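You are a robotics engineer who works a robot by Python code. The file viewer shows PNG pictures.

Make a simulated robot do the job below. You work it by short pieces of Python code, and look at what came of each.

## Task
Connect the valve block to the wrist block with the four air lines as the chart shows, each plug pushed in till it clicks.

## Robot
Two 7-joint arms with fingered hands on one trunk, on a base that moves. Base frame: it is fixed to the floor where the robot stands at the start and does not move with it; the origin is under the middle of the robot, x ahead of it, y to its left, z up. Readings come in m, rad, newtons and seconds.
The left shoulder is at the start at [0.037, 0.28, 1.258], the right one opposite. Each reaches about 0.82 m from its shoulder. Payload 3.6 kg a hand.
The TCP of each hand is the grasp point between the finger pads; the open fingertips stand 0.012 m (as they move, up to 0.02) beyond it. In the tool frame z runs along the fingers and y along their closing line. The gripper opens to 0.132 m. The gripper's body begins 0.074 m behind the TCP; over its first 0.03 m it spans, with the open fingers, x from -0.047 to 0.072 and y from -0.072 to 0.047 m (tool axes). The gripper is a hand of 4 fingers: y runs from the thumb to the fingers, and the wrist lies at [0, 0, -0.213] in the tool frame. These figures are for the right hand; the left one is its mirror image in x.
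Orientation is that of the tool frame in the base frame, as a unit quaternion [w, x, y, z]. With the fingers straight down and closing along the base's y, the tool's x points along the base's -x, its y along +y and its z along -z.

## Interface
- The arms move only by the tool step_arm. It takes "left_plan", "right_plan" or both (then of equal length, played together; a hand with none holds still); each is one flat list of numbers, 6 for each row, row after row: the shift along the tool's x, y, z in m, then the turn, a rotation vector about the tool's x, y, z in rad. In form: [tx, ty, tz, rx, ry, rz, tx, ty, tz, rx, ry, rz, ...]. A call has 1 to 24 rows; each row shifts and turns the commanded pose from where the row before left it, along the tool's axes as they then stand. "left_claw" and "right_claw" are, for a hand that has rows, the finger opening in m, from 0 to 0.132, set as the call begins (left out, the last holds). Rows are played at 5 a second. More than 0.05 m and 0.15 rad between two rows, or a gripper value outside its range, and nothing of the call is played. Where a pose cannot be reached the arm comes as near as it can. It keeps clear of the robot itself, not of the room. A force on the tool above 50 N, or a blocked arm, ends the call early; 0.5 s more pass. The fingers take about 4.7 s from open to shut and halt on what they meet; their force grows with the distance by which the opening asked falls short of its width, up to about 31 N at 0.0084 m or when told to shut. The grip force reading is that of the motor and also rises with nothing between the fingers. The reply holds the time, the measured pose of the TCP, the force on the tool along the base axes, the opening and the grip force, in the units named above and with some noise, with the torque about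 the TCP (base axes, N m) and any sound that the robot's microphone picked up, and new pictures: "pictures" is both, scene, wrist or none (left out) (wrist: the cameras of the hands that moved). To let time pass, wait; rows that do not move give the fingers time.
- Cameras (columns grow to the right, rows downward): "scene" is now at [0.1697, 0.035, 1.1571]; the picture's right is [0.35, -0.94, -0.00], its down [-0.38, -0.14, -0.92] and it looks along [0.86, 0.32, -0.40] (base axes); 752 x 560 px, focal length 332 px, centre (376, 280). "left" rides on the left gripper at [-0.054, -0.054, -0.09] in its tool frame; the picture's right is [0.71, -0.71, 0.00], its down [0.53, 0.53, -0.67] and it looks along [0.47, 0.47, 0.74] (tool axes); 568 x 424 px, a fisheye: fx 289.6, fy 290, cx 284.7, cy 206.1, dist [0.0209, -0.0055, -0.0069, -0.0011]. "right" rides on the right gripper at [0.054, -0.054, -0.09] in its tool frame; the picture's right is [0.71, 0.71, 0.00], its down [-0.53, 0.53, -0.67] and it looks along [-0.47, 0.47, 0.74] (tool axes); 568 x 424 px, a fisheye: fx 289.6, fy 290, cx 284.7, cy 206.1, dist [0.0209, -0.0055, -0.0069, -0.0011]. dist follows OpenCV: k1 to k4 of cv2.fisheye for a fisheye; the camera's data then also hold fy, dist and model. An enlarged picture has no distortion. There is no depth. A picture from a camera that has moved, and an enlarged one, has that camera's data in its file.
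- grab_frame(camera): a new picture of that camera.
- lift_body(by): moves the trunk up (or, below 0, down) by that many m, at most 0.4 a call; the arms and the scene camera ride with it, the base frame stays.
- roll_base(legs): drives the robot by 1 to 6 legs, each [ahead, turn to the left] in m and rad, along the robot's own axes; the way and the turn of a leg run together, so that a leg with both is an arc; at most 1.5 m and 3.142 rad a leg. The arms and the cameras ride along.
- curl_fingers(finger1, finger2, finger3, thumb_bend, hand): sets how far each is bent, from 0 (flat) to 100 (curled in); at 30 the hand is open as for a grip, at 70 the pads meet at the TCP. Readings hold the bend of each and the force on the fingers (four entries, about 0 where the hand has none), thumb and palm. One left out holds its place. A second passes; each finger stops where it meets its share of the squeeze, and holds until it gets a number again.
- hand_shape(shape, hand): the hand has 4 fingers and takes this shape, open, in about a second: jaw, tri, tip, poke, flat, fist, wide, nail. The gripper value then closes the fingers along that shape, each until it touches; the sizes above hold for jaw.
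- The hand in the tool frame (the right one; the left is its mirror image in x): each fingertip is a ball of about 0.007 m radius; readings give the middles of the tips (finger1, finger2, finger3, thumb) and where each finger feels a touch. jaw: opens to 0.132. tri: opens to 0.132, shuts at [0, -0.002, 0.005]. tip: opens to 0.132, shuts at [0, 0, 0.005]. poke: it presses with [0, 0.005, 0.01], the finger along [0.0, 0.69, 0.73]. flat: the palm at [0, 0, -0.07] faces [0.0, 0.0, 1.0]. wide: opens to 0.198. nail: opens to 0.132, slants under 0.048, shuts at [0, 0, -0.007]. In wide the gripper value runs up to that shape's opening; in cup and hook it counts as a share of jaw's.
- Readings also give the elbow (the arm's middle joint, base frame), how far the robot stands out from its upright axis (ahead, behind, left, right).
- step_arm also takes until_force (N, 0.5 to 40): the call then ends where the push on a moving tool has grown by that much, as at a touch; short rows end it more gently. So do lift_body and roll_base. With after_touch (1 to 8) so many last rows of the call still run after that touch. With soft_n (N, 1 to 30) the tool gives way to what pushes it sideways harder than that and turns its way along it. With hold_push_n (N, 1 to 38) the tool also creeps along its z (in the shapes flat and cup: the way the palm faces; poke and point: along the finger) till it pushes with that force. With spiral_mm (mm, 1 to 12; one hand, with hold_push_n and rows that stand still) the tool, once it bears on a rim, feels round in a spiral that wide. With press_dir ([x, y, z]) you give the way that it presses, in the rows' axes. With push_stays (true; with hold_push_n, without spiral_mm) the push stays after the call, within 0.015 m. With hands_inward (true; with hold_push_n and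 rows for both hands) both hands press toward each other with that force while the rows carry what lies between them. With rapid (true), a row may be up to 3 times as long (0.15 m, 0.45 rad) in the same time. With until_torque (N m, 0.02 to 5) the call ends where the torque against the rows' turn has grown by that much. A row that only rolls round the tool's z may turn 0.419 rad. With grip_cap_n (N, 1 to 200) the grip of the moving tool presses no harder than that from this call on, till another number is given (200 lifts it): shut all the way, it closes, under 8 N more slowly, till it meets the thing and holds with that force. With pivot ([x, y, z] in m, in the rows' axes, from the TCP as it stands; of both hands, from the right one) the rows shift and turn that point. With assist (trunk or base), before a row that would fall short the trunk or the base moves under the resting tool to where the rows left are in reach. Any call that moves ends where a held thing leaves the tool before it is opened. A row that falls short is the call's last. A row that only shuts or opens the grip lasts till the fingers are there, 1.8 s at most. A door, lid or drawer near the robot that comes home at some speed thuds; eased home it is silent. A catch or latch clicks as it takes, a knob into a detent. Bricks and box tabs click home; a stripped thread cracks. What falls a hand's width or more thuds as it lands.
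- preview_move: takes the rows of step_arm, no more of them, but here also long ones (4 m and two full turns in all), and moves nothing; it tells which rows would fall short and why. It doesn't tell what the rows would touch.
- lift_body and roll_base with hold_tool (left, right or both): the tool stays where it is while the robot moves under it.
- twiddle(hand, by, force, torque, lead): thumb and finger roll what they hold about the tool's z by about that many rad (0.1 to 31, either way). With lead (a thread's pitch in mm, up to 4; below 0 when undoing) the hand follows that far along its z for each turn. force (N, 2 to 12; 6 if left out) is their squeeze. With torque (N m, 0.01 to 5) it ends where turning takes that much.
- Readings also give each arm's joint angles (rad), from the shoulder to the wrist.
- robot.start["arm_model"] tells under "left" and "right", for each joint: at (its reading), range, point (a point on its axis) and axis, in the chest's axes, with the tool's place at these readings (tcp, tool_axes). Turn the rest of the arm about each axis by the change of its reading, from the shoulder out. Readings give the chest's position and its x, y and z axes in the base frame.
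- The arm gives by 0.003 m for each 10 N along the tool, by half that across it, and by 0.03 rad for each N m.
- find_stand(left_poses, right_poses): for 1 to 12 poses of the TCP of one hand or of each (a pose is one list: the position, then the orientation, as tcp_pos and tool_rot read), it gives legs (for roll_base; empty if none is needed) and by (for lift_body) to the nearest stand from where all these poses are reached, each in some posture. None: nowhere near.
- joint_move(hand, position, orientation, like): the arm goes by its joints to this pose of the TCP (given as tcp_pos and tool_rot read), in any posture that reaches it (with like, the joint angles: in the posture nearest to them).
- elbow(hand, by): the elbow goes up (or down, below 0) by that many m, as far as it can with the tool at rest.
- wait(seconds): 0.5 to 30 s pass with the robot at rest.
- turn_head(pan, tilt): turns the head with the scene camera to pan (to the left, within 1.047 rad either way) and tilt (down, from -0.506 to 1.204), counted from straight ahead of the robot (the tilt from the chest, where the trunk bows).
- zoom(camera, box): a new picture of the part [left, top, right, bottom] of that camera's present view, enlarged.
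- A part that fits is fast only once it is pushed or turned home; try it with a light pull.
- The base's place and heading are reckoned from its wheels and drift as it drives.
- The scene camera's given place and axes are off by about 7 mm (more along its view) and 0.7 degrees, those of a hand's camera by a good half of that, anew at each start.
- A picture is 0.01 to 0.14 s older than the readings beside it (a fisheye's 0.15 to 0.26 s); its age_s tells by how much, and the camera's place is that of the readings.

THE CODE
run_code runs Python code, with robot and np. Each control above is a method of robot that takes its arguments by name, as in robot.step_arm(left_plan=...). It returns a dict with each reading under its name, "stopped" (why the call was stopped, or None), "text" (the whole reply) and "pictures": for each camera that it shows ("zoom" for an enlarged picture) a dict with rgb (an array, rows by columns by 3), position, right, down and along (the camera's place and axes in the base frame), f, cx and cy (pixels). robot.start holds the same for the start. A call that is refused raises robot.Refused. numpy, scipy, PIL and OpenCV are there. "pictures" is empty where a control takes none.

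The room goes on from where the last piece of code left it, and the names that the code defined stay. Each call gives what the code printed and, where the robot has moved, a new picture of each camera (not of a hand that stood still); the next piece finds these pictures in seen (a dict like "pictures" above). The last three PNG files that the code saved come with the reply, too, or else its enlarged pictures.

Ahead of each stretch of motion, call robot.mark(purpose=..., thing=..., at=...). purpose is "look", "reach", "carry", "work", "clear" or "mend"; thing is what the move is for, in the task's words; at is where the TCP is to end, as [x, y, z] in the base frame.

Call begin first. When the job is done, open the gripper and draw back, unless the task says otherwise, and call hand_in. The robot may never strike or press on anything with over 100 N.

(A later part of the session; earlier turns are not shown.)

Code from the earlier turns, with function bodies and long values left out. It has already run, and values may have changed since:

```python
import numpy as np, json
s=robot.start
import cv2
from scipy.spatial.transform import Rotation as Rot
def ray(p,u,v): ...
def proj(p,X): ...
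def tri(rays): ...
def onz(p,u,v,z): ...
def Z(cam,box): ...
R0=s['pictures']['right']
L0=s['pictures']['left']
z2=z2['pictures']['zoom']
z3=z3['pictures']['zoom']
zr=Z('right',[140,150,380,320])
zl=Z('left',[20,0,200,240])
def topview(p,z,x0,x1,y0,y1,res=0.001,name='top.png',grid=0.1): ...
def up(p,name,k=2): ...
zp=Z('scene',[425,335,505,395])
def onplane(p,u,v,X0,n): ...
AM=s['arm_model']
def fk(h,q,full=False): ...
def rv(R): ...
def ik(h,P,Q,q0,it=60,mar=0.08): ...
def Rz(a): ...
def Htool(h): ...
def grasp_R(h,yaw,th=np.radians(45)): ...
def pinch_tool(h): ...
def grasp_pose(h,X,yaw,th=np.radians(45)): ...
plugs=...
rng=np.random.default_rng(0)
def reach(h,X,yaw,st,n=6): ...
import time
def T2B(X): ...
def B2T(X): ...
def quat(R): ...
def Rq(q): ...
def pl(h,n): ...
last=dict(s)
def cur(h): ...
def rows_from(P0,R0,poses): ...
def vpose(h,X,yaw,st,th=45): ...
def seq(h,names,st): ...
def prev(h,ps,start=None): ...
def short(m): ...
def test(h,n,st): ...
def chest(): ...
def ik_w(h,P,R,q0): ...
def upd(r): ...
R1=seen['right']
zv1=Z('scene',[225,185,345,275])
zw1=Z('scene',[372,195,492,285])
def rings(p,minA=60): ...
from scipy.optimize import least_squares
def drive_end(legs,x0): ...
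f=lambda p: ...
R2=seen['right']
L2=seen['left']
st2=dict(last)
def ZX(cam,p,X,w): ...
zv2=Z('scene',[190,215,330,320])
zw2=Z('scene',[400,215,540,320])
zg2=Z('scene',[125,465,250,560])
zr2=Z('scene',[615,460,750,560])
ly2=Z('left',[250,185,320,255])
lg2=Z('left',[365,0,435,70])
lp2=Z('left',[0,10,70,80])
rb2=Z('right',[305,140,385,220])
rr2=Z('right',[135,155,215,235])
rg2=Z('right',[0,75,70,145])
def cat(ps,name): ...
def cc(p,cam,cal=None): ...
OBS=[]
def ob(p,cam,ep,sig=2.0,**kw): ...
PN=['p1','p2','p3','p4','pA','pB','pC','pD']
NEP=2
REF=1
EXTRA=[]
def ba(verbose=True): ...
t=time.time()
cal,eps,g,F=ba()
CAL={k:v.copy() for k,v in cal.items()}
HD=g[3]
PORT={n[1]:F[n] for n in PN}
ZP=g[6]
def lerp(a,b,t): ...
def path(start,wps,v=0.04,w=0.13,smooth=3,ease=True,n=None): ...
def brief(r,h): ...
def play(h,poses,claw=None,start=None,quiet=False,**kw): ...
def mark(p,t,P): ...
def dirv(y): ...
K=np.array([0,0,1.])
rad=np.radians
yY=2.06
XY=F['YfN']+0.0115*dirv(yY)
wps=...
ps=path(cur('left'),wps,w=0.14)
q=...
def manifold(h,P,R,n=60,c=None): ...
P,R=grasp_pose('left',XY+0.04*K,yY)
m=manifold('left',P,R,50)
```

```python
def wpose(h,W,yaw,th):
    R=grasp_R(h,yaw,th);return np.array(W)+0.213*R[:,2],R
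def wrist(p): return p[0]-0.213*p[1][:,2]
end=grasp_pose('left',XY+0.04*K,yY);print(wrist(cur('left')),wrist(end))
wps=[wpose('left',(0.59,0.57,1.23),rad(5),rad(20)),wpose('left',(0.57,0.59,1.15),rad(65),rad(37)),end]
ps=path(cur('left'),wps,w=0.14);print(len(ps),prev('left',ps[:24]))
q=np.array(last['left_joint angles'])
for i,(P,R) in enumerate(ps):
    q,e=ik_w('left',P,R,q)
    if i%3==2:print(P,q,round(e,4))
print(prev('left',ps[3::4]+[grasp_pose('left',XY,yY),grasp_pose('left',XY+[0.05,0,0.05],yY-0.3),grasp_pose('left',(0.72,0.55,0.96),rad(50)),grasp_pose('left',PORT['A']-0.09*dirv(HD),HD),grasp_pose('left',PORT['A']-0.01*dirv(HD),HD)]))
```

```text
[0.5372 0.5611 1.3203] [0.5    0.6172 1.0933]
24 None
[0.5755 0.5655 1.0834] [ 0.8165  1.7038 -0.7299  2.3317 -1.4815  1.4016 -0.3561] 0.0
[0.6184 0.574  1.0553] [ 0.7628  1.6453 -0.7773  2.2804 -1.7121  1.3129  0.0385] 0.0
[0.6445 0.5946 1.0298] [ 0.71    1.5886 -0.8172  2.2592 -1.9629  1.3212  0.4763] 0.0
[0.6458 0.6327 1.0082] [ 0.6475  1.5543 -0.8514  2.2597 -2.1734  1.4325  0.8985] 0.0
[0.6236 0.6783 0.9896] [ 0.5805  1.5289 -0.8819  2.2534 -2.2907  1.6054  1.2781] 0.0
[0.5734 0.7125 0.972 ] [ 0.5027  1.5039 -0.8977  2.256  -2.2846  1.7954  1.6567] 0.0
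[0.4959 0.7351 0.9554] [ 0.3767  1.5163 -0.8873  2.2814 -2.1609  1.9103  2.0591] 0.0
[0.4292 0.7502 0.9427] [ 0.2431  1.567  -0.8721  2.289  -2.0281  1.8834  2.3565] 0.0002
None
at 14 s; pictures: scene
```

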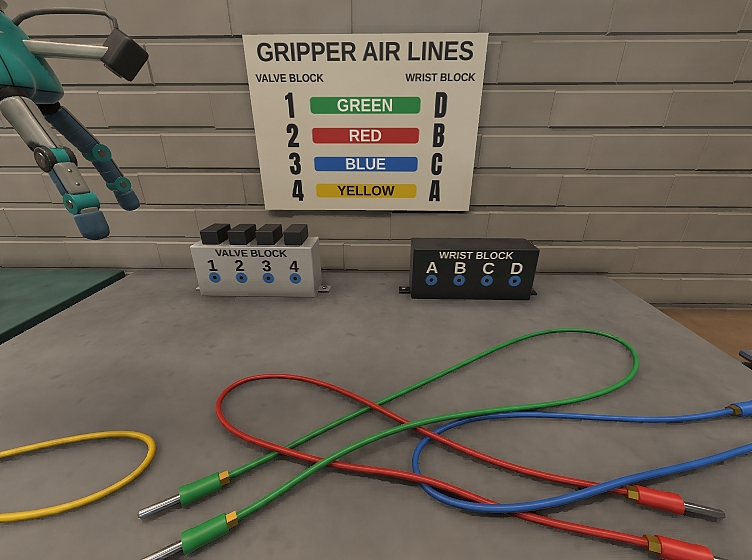

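```python
mark('reach','yellow air line plug',grasp_pose('left',XY,yY)[0])
r=play('left',ps,claw=0.040)
print(end[0],cur('left')[0],rv(end[1].T@cur('left')[1]))
L3=robot.grab_frame(camera='left')['pictures']['left']
a=Z('left',[175,90,395,310]);b=ZX('left',L3,cur('left')[0],110);cat([a,b],'a.png');l3a,l3b=a,b;st3=dict(last)
```

```text
stopped: None t 19.3
  tcp_pos [0.4284, 0.7506, 0.9428] | force [0.3, -0.1, 0.7] | ft_torque [0.0, -0.01, 0.05] | width 0.0404 | grasp_force 0.0 | bend [58.0, 58.0, 58.0, 58.0] | finger forces [0.0, 0.0, 0.0, 0.0, 0.0, 0.0] | fingertips [[-0.0268, -0.0004, 0.0045], [-0.0006, 0.0274, 0.0049], [0.0269, -0.0003, 0.0047], [-0.0002, -0.0262, 0.0049]] | joint angles [0.215, 1.571, -0.841, 2.292, -2.033, 1.883, 2.351]
  * left joints allow a turn about the tool's z of : [5.411, -0.698]
[0.4292 0.7502 0.9427] [0.4284 0.7506 0.9428] [ 0.001   0.0029 -0.0019]
at 19 s; pictures: scene, left, a.png
```

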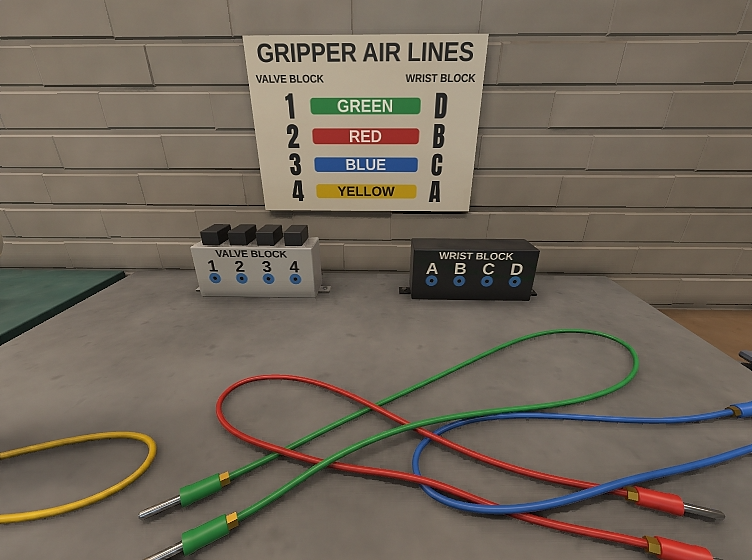

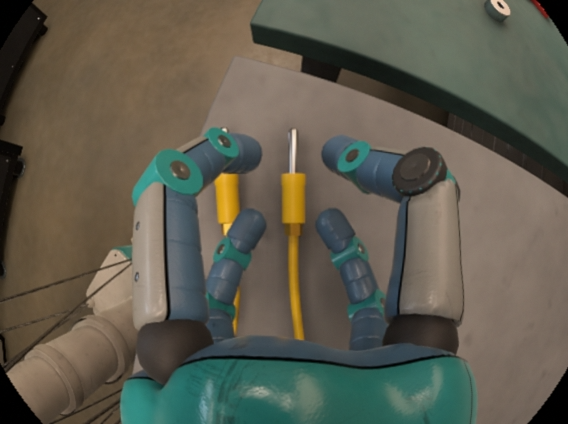

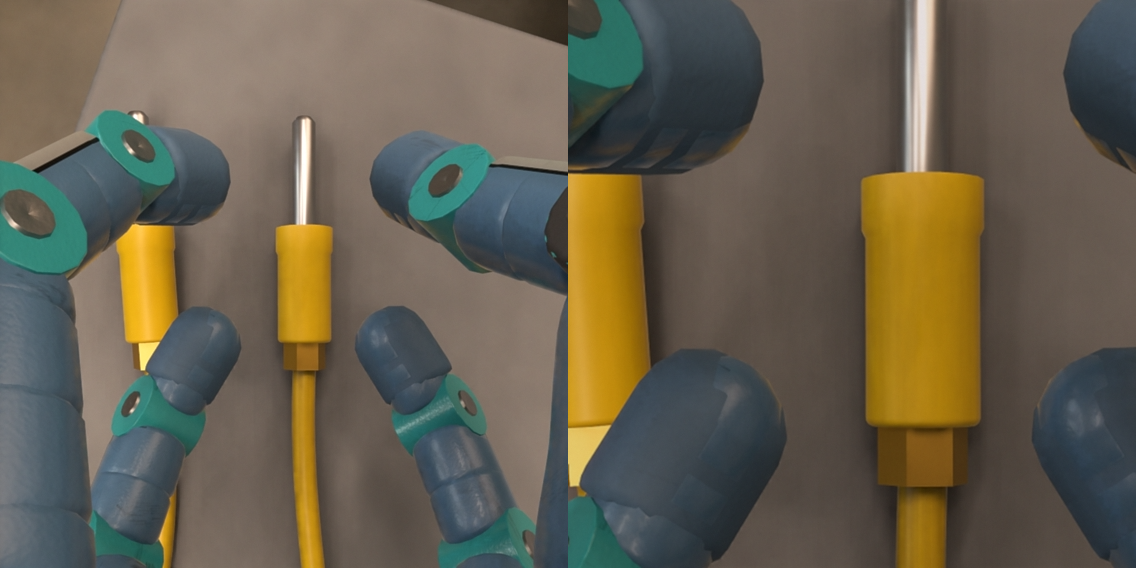

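```python
def tool_pic(p,h):
    # the picture with its camera in the tool frame (nominal mount)
    sx=1 if h=='right' else -1
    al=np.array([-sx*0.4729,0.4729,0.7435]);al/=np.linalg.norm(al);ri=np.array([1,sx,0])/2**.5
    q=dict(p);q['position']=np.array([sx*0.054,-0.054,-0.09]);q['right']=ri;q['along']=al;q['down']=np.cross(al,ri);return q
for p,st_,h in((L0,s,'left'),(L2,st2,'left'),(L3,st3,'left'),(R0,s,'right'),(R2,st2,'right')):
    P=np.array(st_[h+'_tcp_pos']);R=Rq(st_[h+'_tool_rot']);print(h,R.T@(p['position']-P),R.T@p['along'],R.T@p['right'])
P,R=cur('left');a=cc(l3a,'left')
for t_ in last['left_fingertips']: print(t_,proj(a,P+R@t_),proj(l3a,P+R@t_))
for n,(u,v),nn,off in(('f1 dist',(138,146),[0,1,0],-0.008),('f1 mid',(30,212),[0,1,0],-0.009),('th dist',(445,180),[1,0,0],-0.008)):
    X=onplane(a,u,v,P+R@(np.array(nn)*off),R@nn);print(n,R.T@(X-P))
for n,(u,v),dz in(('tip',(303,116),0),('front',(305,225),0.0),('rear',(304,343),0.007),('nut end',(304,370),0.005)):
    print(n,onz(a,u,v,ZP+dz))
print(F['YfT'],F['YfN'],XY)
b=cc(l3b,'left');d=(XY-b['position'])@b['along'];print('sleeve',114*d/b['f'],'collar',123*d/b['f'],'stem',46*d/b['f'],'hose',50*d/b['f'])
```

```text
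left [-0.0547 -0.0542 -0.0916] [0.4729 0.4739 0.7428] [ 0.7076 -0.7066  0.0004]
left [-0.0552 -0.0561 -0.0929] [0.4706 0.4742 0.744 ] [ 0.7077 -0.7065  0.0025]
left [-0.0523 -0.0551 -0.091 ] [0.4725 0.473  0.7437] [ 0.7077 -0.7065 -0.0003]
right [ 0.0533 -0.0536 -0.0912] [-0.4715  0.4753  0.7429] [ 0.7081  0.7061 -0.0024]
right [ 0.055  -0.0562 -0.0902] [-0.4734  0.4723  0.7436] [0.7076 0.7066 0.0016]
[-0.0268, -0.0004, 0.0045] [168.5257 189.5729] [155.2807 167.1753]
[-0.0006, 0.0274, 0.0049] [184.5712 348.0243] [174.2287 333.6432]
[0.0269, -0.0003, 0.0047] [375.4064 348.1505] [369.7892 333.7148]
[-0.0002, -0.0262, 0.0049] [390.3916 190.9882] [384.108  168.7735]
f1 dist [-0.0371 -0.008  -0.0038]
f1 mid [-0.0466 -0.009  -0.0315]
th dist [-0.008  -0.0387 -0.0149]
tip [0.4099 0.7978 0.8897]
front [0.4238 0.7725 0.8897]
rear [0.4377 0.7452 0.8967]
nut end [0.4409 0.7392 0.8947]
[0.4086 0.79   0.8901] [0.4375 0.7347 0.8897] [0.4321 0.7449 0.8897]
sleeve 0.013679824125937753 collar 0.014759810241143367 stem 0.005519929033273129 hose 0.005999922862253401
at 19 s; pictures: none, as the robot has not moved
```

```python
TIPOBS=[]
def tipob(p,h,r_,uvs,sg=0.0007):
    sx=1 if h=='right' else -1
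    T=[(sx*r_,0,.005),(0,r_,.005),(-sx*r_,0,.005),(0,-r_,.005)]
    for t_,uv in zip(T,uvs):
        if uv: TIPOBS.append((tool_pic({k:x for k,x in p.items() if k!='rgb'},h),h,np.array(t_),uv,sg))
tipob(l3a,'left',0.0269,[(181,176),(205,343),(391,342),(420,180)])
tipob(L0,'left',0.073,[None,(201,265),(380,264),None],0.001)
tipob(R0,'right',0.0725,[None,(370,258),(188,258),None],0.001)
def tipres(cal,eps,g,F):
    out=[]
    for p,h,t_,uv,sg in TIPOBS:
        o,d=ray(cc(p,h,cal),*uv);out+=list(np.cross(t_-o,d)/sg)
    return out
EXTRA=[tipres]
OBS=[o for o in OBS if not(o[3]=='YnT' and o[2]==0)]
ob(l3a,'left',1,1.5,YfT=(303,116),YfN=(304,355),YnT=(136,111))
cal,eps,g,F=ba();print(np.array(tipres(cal,eps,g,F)).reshape(-1,3).round(1))
CAL={k:v.copy() for k,v in cal.items()};HD=g[3];PORT={n[1]:F[n] for n in PN};ZP=g[6]
a=cc(tool_pic(l3a,'left'),'left')
for n,(u,v),nn,off in(('f1 dist',(138,146),[0,1,0],-0.008),('f1 mid',(30,212),[0,1,0],-0.009),('th dist',(445,180),[1,0,0],-0.008),('f2 dist',(131,404),[1,0,0],-0.008),('f3 dist',(466,403),[0,1,0],-0.008)):
    print(n,onplane(a,u,v,np.array(nn)*off,nn))
```

```text
scene [-0.0032 -0.0012 -0.0091  0.0024 -0.014  -0.0066] +- [0.0006 0.0008 0.0005 0.0006 0.0012 0.0006]
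left [-0.0026 -0.0008 -0.0021  0.0029 -0.0058 -0.0007] +- [0.0006 0.0005 0.001  0.002  0.0019 0.0017]
right [ 0.0036  0.002  -0.0003  0.0005 -0.006   0.0034] +- [0.0007 0.0009 0.001  0.0024 0.0017 0.0014]
eps [[ 0.0035 -0.0027  0.0018]
 [-0.      0.     -0.    ]] 
g [0.9422 0.5159 0.9202 0.1632 0.05   0.1996 0.8882 0.0628] +- [0.0011 0.0015 0.0011 0.0015 0.0001 0.0004 0.001  0.0002]
{'Bf': array([ 0.6894, -0.0694, -1.2181, -0.    , -0.0013]), 'Bn': array([ 0.6522, -0.0821, -1.2218,  0.0001,  0.0043]), 'Gf': array([0.5144, 0.4282, 2.2799, 0.0002, 0.0004]), 'Gn': array([ 0.4846,  0.4021,  2.2812,  0.0002, -0.0034]), 'Rf': array([ 0.5672,  0.086 , -1.6629, -0.0001,  0.013 ]), 'Rn': array([ 0.528 ,  0.0902, -1.6682, -0.0001,  0.0129]), 'Yf': array([ 0.4384,  0.7398,  2.057 , -0.0001,  0.0054]), 'Yn': array([ 0.4029,  0.7217,  2.1182, -0.0002,  0.0407])}
rms 0.47188313735997195 [(('left', 1, 'YnN'), array([0.3, 2.4]))]
[[-0.  -1.6  0.9]
 [-0.  -0.1  0.1]
 [-0.1 -0.7  0.5]
 [ 0.3  0.1 -0.2]
 [-0.4  0.6 -0.5]
 [-0.3 -0.1  0.5]
 [ 0.6 -0.2  0.7]
 [ 0.5 -0.1  0.7]]
f1 dist [-0.0398 -0.008  -0.0102]
f1 mid [-0.0485 -0.009  -0.0357]
th dist [-0.008  -0.0344 -0.0125]
f2 dist [-0.008   0.0371 -0.0095]
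f3 dist [ 0.0354 -0.008  -0.0101]
at 19 s; pictures: none, as the robot has not moved
```

```python
def tool_of(p,h):
    t=tool_pic(p,h);A=np.c_[p['right'],p['down'],p['along']];u_,_,vt=np.linalg.svd(A);A=u_@vt
    R=A@np.c_[t['right'],t['down'],t['along']].T
    return np.array(p['position'])-R@t['position'],R
def grab(c): return robot.grab_frame(camera=c)['pictures'][c]
def curc(h): return tool_of(grab(h),h)
def pinch_tool(h): return Htool(h)@np.array([-0.014,0,0.005])
a=cc(l3a,'left');b=cc(l3b,'left')
tip=onz(a,303,116,ZP);rear=onz(b,355,428,ZP+0.007);front=onz(b,355,172,ZP+0.007);print(tip,front,rear,F['YfN'],np.linalg.norm((front-rear)[:2]),np.linalg.norm((front-tip)[:2]))
yY=np.arctan2(*(tip-F['YfN'])[1::-1]);print(yY)
XY=F['YfN']+0.0115*dirv(yY);XY[2]=ZP
P0,R0_=curc('left');print(P0,cur('left')[0])
G=grasp_pose('left',XY,yY)
ps=[(G[0]+K*z,G[1]) for z in [0.03,0.02,0.012,0.007,0.004,0.003,0.002,0.001,0,-0.001,-0.002,-0.003,-0.004]]
r=play('left',ps,claw=0.032,start=(P0,R0_),until_force=2.5)
print(G[0],curc('left')[0])
a=Z('left',[175,90,395,310]);b=Z('left',[235,160,345,270]);cat([a,b],'a.png')
```

```text
[0.4089 0.7953 0.8882] [0.4231 0.7689 0.8952] [0.437  0.7426 0.8952] [0.4384 0.7398 0.8882] 0.029704207476389875 0.029987244188753953
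2.0586092584575493
[0.4305 0.7507 0.9433] [0.4284 0.7506 0.9428]
stopped: stopped in row 13 (left hand): the force on the tool changed by as much as was asked; the commanded pose now lies on the row's line, as far along as the tool got t 23.1
  tcp_pos [0.4289, 0.754, 0.9018] | force [-0.3, -0.2, 1.8] | ft_torque [0.0, -0.02, -0.02] | width 0.0303 | grasp_force 0.0 | bend [61.0, 61.0, 61.0, 61.0] | finger forces [0.0, 1.0, 1.0, 0.0, 0.0, 0.0] | fingertips [[-0.0213, 0.0002, 0.0046], [-0.0003, 0.0224, 0.0044], [0.022, 0.0001, 0.0055], [0.0003, -0.0222, 0.0069]] | joint angles [0.216, 1.491, -0.927, 2.201, -2.126, 1.841, 2.34]
  * left_touch : [None, [0.0044, 0.0269, 0.0089], [0.0274, 0.0037, 0.0094], None]
  * left joints allow a turn about the tool's z of : [5.411, -0.698]
  * stopped in row 13 (left hand) : the force on the tool changed by as much as was asked; the commanded pose now lies on the row's line, as far along as the tool got
[0.43   0.7556 0.9016] [0.4296 0.7552 0.9025]
at 23 s; pictures: scene, left, a.png
```

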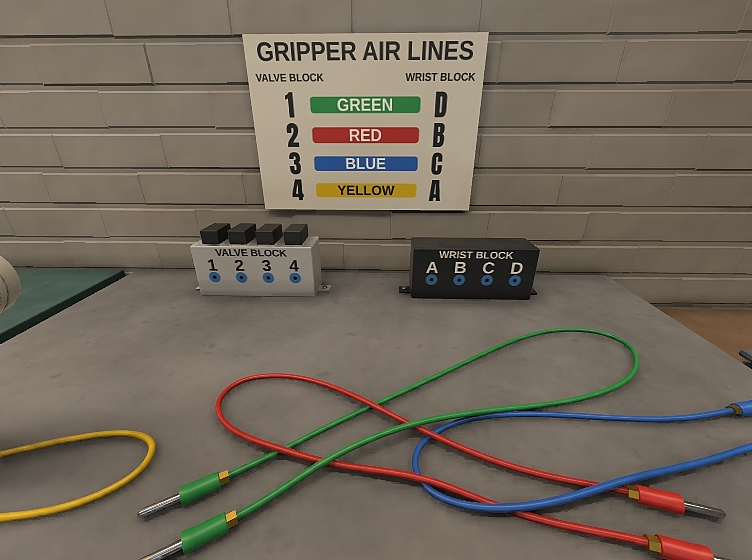

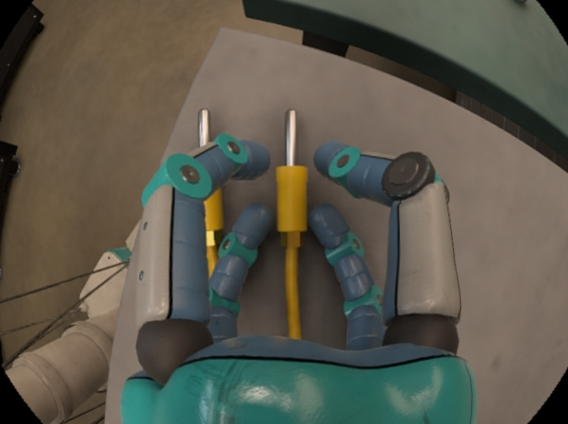

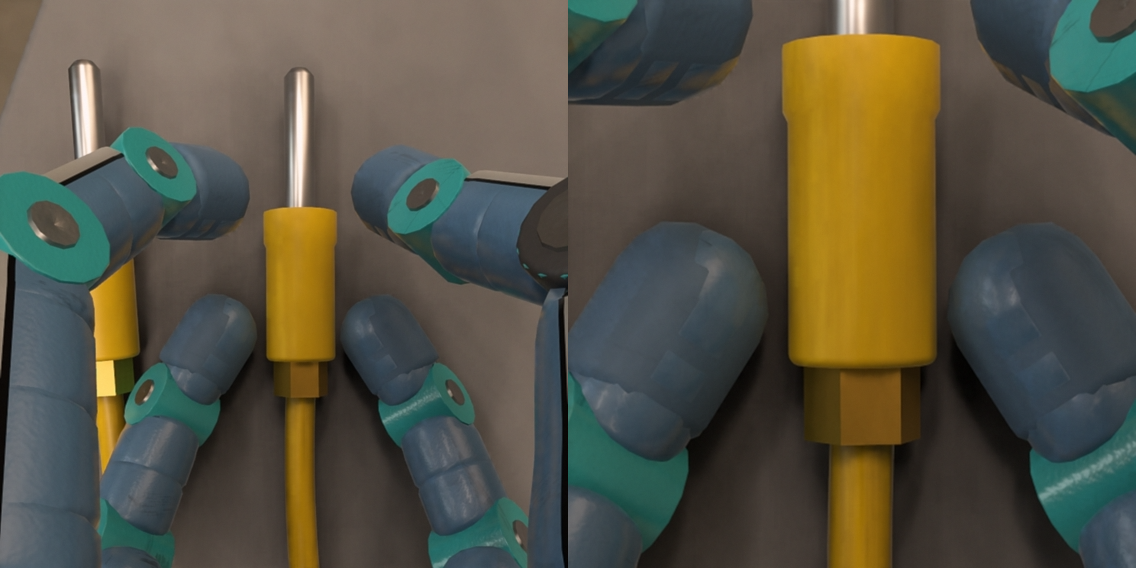

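```python
def rel(h,ds):
    P,R=cur(h);return [(P+np.array(d,float),R) for d in ds]
ZTOUCH=curc('left')[0][2]
r=play('left',rel('left',[-0.0015*K]*7),claw=0.0)
print(curc('left')[0])
a=Z('left',[175,90,395,310]);b=Z('left',[235,140,345,250]);cat([a,b],'a.png')
```

```text
stopped: None t 25.0
  tcp_pos [0.4294, 0.7537, 0.9013] | force [0.3, 0.5, 2.2] | ft_torque [0.05, 0.03, -0.03] | width 0.0051 | grasp_force 26.9 | bend [70.0, 65.0, 67.0, 71.0] | finger forces [0.0, 33.4, 26.8, 0.1, 0.0, 0.0] | fingertips [[-0.006, 0.0004, 0.0049], [0.0005, 0.0149, 0.0058], [0.0128, -0.0005, 0.0035], [0.0001, -0.0001, 0.0029]] | joint angles [0.218, 1.485, -0.927, 2.199, -2.129, 1.845, 2.34]
  * left_mean force : [-0.2, 0.21, 0.8]
  * left_touch : [None, [0.0038, 0.0139, 0.0076], [0.0122, 0.0042, 0.0082], None]
  * left joints allow a turn about the tool's z of : [5.411, -0.698]
[0.4306 0.7547 0.9021]
at 25 s; pictures: scene, left, a.png
```

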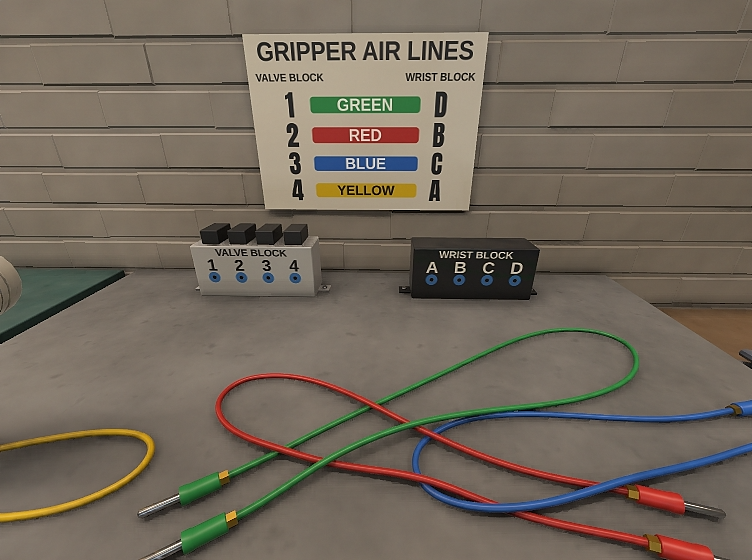

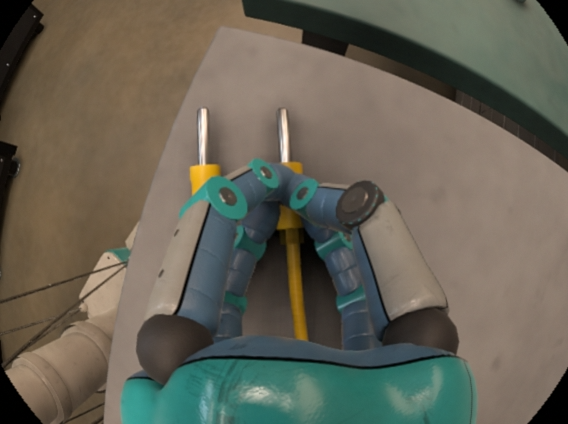

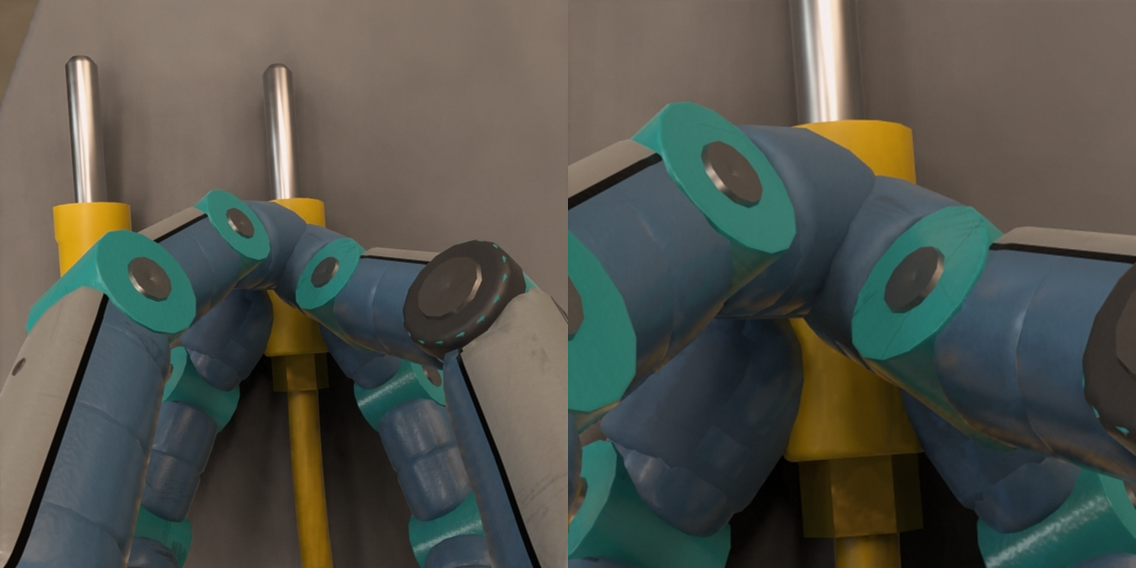

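```python
mark('carry','yellow air line plug to wrist block port A',grasp_pose('left',PORT['A']-0.024*dirv(HD),HD)[0])
r=play('left',rel('left',[0.003*K,0.008*K,0.012*K]))
print(curc('left')[0])
a=Z('left',[175,90,395,310]);b=Z('left',[255,185,325,255])
b2=np.clip(b['rgb'].astype(float)*2.2,0,255).astype('u1');cat([a,b2],'a.png')
```

```text
stopped: None t 26.1
  tcp_pos [0.4307, 0.7532, 0.9116] | force [0.7, 0.5, 0.2] | ft_torque [0.01, -0.01, 0.02] | width 0.0046 | grasp_force 21.4 | bend [70.0, 65.0, 67.0, 70.0] | finger forces [0.0, 25.2, 21.0, 0.0, 0.1, 0.0] | fingertips [[-0.0072, 0.0004, 0.0048], [-0.0007, 0.0162, 0.0052], [0.0128, -0.0005, 0.0035], [0.0001, -0.0001, 0.0029]] | joint angles [0.222, 1.513, -0.911, 2.224, -2.103, 1.848, 2.34]
  * left_touch : [None, [0.0031, 0.0143, 0.007], [0.0122, 0.0039, 0.0072], None]
  * left joints allow a turn about the tool's z of : [5.411, -0.698]
[0.4317 0.7532 0.9153]
at 26 s; pictures: scene, left, a.png
```

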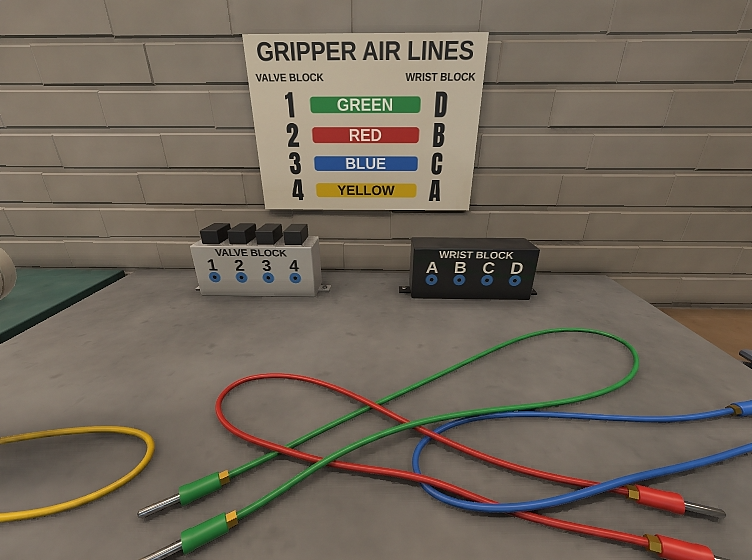

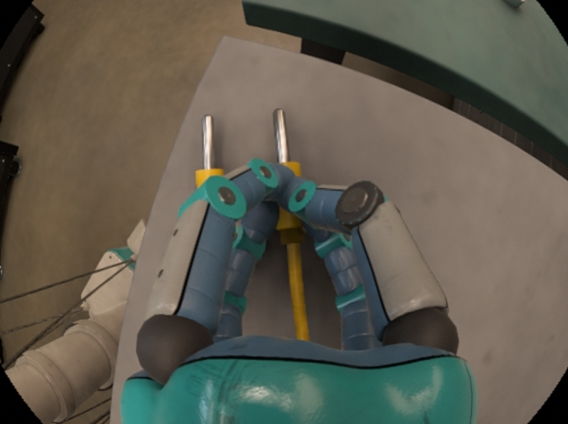

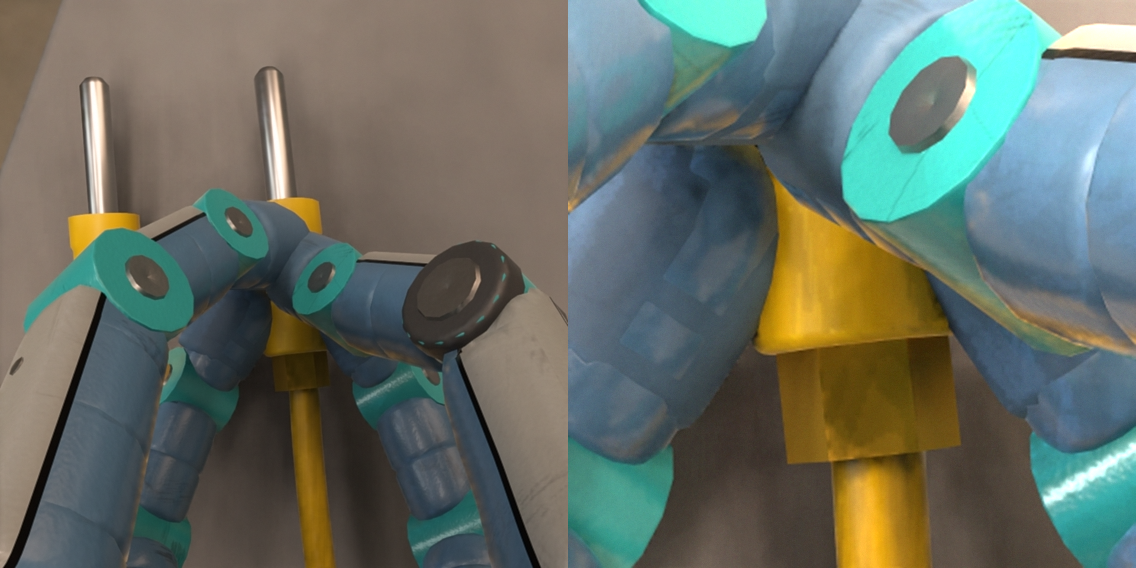

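```python
gp=lambda X,y,h='left':grasp_pose(h,X,rad(y))
pre=grasp_pose('left',PORT['A']-0.082*dirv(HD)+0.004*K,HD)
wps=[gp(XY+[0.01,0.003,0.04],116),gp((0.55,0.765,0.95),90),gp((0.68,0.70,0.965),55),gp((0.745,0.56,0.97),20),gp((0.78,0.38,0.965),9),pre]
ps=path(cur('left'),wps,v=0.035,w=0.13);print(len(ps));m=prev('left',ps[:24]);print(m)
if not m:
    r=play('left',ps);print(curc('left')[0],pre[0])
    a=Z('left',[175,30,395,250]);S=grab('scene');b=ZX('scene',S,PORT['A']-0.04*dirv(HD),120);cat([a,b],'a.png')
```

```text
24
None
stopped: None t 31.8
  tcp_pos [0.8347, 0.2594, 0.9354] | force [-0.6, -0.4, 0.2] | ft_torque [0.01, -0.01, -0.02] | width 0.0045 | grasp_force 21.6 | bend [70.0, 65.0, 67.0, 71.0] | finger forces [0.0, 25.6, 20.2, 0.0, 0.0, 0.0] | fingertips [[-0.0072, 0.0004, 0.0048], [-0.0007, 0.0162, 0.0052], [0.0128, -0.0005, 0.0035], [0.0002, -0.0004, 0.0025]] | joint angles [1.234, 0.361, -1.375, 1.171, -2.62, 1.278, 0.838]
  * left_touch : [None, [0.0025, 0.014, 0.0072], [0.011, 0.0048, 0.0071], None]
  * left joints allow a turn about the tool's z of : [4.363, -2.269]
[0.8361 0.26   0.9367] [0.8362 0.2555 0.9377]
at 32 s; pictures: scene, left, a.png
```

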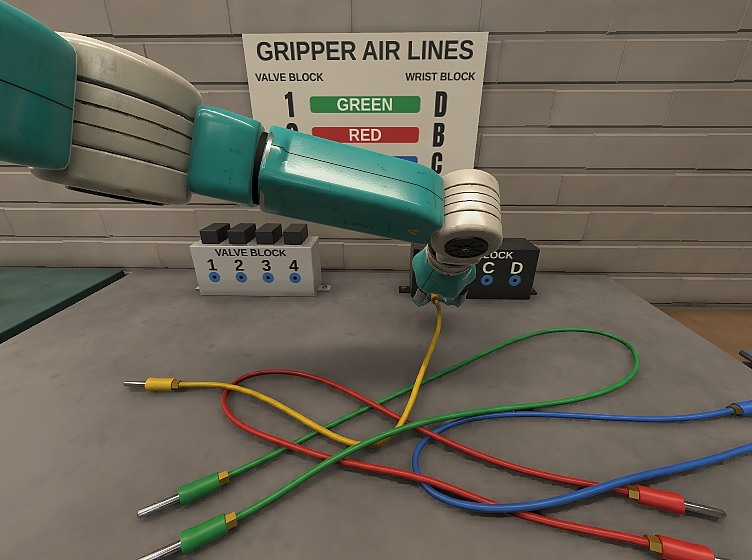

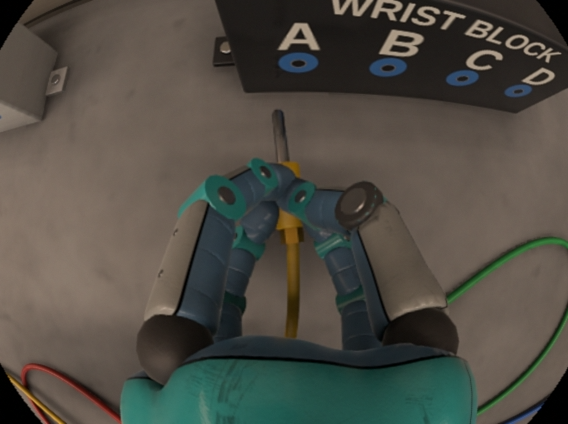

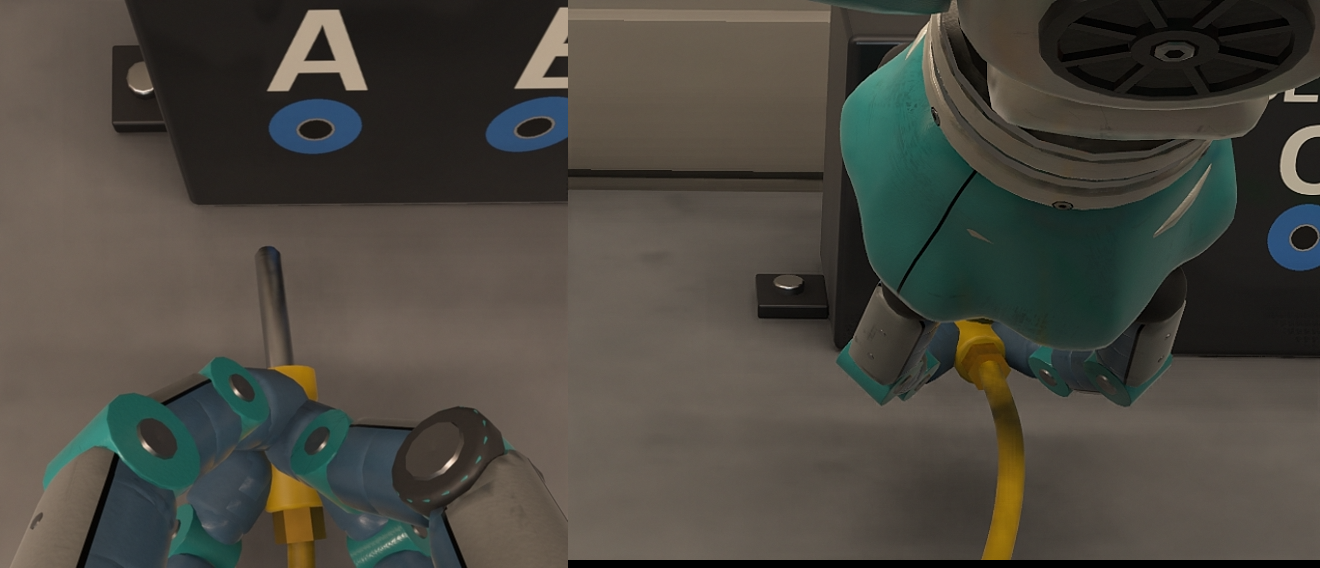

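```python
from scipy.ndimage import map_coordinates,gaussian_filter
DIM=dict(rt=0.0016,ch=0.0015,rs=0.0028,s1=0.030,rc=0.0074,rb=0.0069,s2=0.060,rr=0.0065,s3=0.067,rn=0.005)
def projN(p,X):
    d=X-p['position'];c=d@p['along'];return np.stack([p['cx']+p['f']*(d@p['right'])/c,p['cy']+p['f']*(d@p['down'])/c],-1)
def model_pts(p,T,a,D,held):
    # silhouette samples: 3-D points, outward 3-D directions, group names
    c=p['position']-T;cp=c-(c@a)*a;dist=np.linalg.norm(cp);e1=cp/dist;e2=np.cross(a,e1);sc=-(c@a)
    P=[];N=[];G=[]
    def side(r,ss,nm):
        ca=r/dist;sa=np.sqrt(1-ca*ca)
        for sg in(1,-1):
            n=ca*e1+sg*sa*e2
            for s_ in ss:P.append(T-s_*a+r*n);N.append(n);G.append(nm)
    def arc(r,s_,near,out,angs,nm):
        for t_ in angs:P.append(T-s_*a+r*((1 if near else -1)*np.cos(t_)*e1+np.sin(t_)*e2));N.append(out*a);G.append(nm)
    side(D['rs'],np.linspace(.003,.024,10),'stem')
    arc(D['rt'],0,sc>0,1,np.linspace(-.7,.7,7),'tip')
    arc(D['rc'],D['s1'],sc>D['s1'],1,np.linspace(-.9,.9,13),'front')
    arc(D['rr'],D['s2'],sc<D['s2'],-1,np.linspace(-.7,.7,9),'rear')
    if sc<D['s3']:
        for l in np.linspace(-.002,.002,5):P.append(T-D['s3']*a+D['rn']*e1+l*e2);N.append(-a);G.append('nut')
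    if not held:
        side(D['rc'],np.linspace(.0315,.035,3),'collar');side(D['rb'],np.linspace(.039,.057,7),'body')
    else: side(D['rb'],np.linspace(.0572,.0586,3),'body');side(D['rc'],np.linspace(.031,.034,3),'collar')
    return np.array(P),np.array(N),G
def axis(y,pt): return np.array([np.cos(y)*np.cos(pt),np.sin(y)*np.cos(pt),np.sin(pt)])
def feat(p):
    if '_f' not in p:
        im=gaussian_filter(p['rgb'].astype(float),(0.8,0.8,0));sm=im.sum(-1,keepdims=True)+25
        p['_f']=np.concatenate([im/sm*450,np.log(sm)*45],-1)
    return p['_f']
def edge_search(p,uv,n,w):
    ts=np.arange(-w,w+.01,0.25);tt=np.c_[-n[:,1],n[:,0]];F_=feat(p);pr=0
    for o in(-1.5,0,1.5):
        q=uv[:,None]+ts[None,:,None]*n[:,None]+o*tt[:,None]
        pr=pr+np.stack([map_coordinates(F_[...,k],[q[...,1],q[...,0]],order=1,mode='nearest') for k in range(4)],-1)/3
    g_=np.linalg.norm(np.gradient(gaussian_filter(pr,(0,2,0)),axis=1),axis=-1)*4
    i=(g_*np.exp(-.5*(ts/(w*0.8))**2)).argmax(1);H,W=F_.shape[:2]
    ok=(g_[np.arange(len(i)),i]>1.5)&(i>1)&(i<len(ts)-2)&(uv[:,0]>3)&(uv[:,0]<W-4)&(uv[:,1]>3)&(uv[:,1]<H-4)
    return uv+ts[i][:,None]*n,ok
def fit_plug(pics,T,y,pt=0,held=False,zsig=None,free=(),ws=(1.2,0.7,0.35,0.25,0.2),extra=None,name='fit.png',verb=True):
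    x=np.r_[T,y,pt,[DIM[k] for k in free]];x0=x.copy()
    def un(x): return x[:3],axis(x[3],x[4]),{**DIM,**dict(zip(free,x[5:]))}
    for w in ws:
        M=[]
        for p in pics:
            P,N,G=model_pts(p,*un(x),held);uv=projN(p,P);n=projN(p,P+1e-4*N)-uv;n/=np.linalg.norm(n,axis=1)[:,None]
            k=p['f']/((x[:3]-p['position'])@p['along'])*1e-3
            m,ok=edge_search(p,uv,n,max(2.5,w*k));M.append((m,n,ok,G))
        def res(x):
            r=[]
            for p,(m,n,ok,G) in zip(pics,M):
                P=model_pts(p,*un(x),held)[0]
                r+=list(((projN(p,P)-m)*n).sum(1)[ok]) if len(P)==len(m) else [5.]*int(ok.sum())
            if zsig: r+=[(x[2]-0.045*x[4]-x0[2])/zsig,(x[4]-x0[4])/(zsig*20)]*4
            else: r+=[(x[2]-x0[2])/0.02,(x[4]-x0[4])/0.3]
            if extra: r+=list(extra(x))
            return np.array(r)
        o=least_squares(res,x,loss='cauchy',f_scale=max(0.7,w*2.5),x_scale=np.r_[[1e-3]*3,.02,.02,[1e-3]*len(free)]);x=o.x
    ims=[]
    for p,(m,n,ok,G) in zip(pics,M):
        im=np.clip(255*(p['rgb']/255.)**0.7,0,255).astype('u1').copy();uv=projN(p,model_pts(p,*un(x),held)[0]);e=((uv-m)*n).sum(1)
        for q,e_,o_ in zip(uv,e,ok): cv2.circle(im,(int(round(q[0]*16)),int(round(q[1]*16))),20,(255,255,255) if o_ and abs(e_)<1.2 else (255,0,255),-1,cv2.LINE_AA,4)
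        ims.append(im);G=np.array(G)
        if verb: print('  ',{g_:(int(((G==g_)&ok&(abs(e)<1.2)).sum()),round(float(np.median(e[G==g_])),1)) for g_ in dict.fromkeys(G.tolist())})
    if name: cat(ims,name)
    return x,ims
# the plug's sizes, from plugs lying on the table
fr=('rs','s1','rc','rb','s2','s3');ims=[]
for pics,n in (([cc(l3a,'left'),cc(l3b,'left')],'Yf'),([cc(zg2,'scene')],'Gf'),([cc(rb2,'right')],'Bf'),([cc(rb2,'right')],'Bn')):
    d=F[n+'T']-F[n+'N'];x,im=fit_plug(pics,np.r_[F[n+'T'][:2],0.8878],np.arctan2(d[1],d[0]),zsig=0.0001,free=fr,name=None);print(n,x[:5],dict(zip(fr,(x[5:]*1000).round(2).tolist())));ims+=im
cat(ims[1:4],'a.png')
h1=Z('left',[218,102,362,246]);h2=Z('left',[235,100,330,195]);h3=Z('left',[243,155,338,250])
hp=[Z('left',[255,20,345,110]),Z('left',[345,25,435,115]),Z('left',[435,35,540,130])]
Sx=grab('scene');sx1=ZX('scene',Sx,cur('left')[0]-0.012*K,70);sx2=Z('scene',[465,250,545,310])
cat([h1,h2,h3],'b.png');cat([sx1]+hp[:2],'c.png')
```

```text
{'stem': (20, -0.5), 'tip': (7, 0.2), 'front': (13, -0.2), 'rear': (9, -0.0), 'nut': (5, 0.2), 'collar': (6, -0.0), 'body': (14, 0.1)}
   {'stem': (16, 0.1), 'tip': (0, -0.2), 'front': (12, 0.0), 'rear': (9, -0.0), 'nut': (5, -0.0), 'collar': (6, -0.1), 'body': (14, -0.0)}
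Yf [0.4092 0.7943 0.8878 2.0673 0.    ] {'rs': 1.84, 's1': 28.8, 'rc': 7.34, 'rb': 6.93, 's2': 58.47, 's3': 65.55}
code27:11: RuntimeWarning: invalid value encountered in sqrt
  ca=r/dist;sa=np.sqrt(1-ca*ca)
   {'stem': (18, 0.0), 'tip': (7, 0.0), 'front': (13, -0.0), 'rear': (9, -0.0), 'collar': (3, 0.6), 'body': (14, 0.0)}
Gf [0.4733 0.4761 0.8878 2.2889 0.    ] {'rs': 2.83, 's1': 29.72, 'rc': 7.51, 'rb': 6.93, 's2': 59.08, 's3': 67.0}
   {'stem': (19, 0.0), 'tip': (7, 0.0), 'front': (13, 0.0), 'rear': (9, 0.0), 'collar': (6, -0.0), 'body': (14, 0.0)}
Bf [ 0.7108 -0.1283  0.8878 -1.2325  0.    ] {'rs': 3.13, 's1': 29.74, 'rc': 7.36, 'rb': 6.88, 's2': 58.89, 's3': 67.0}
   {'stem': (16, 0.0), 'tip': (7, -0.0), 'front': (13, 0.0), 'rear': (9, 0.0), 'collar': (6, -0.0), 'body': (14, -0.0)}
Bn [ 0.6736 -0.1412  0.8878 -1.2275  0.    ] {'rs': 2.72, 's1': 29.76, 'rc': 7.34, 'rb': 6.84, 's2': 58.85, 's3': 67.0}
at 32 s; pictures: a.png, b.png, c.png
```

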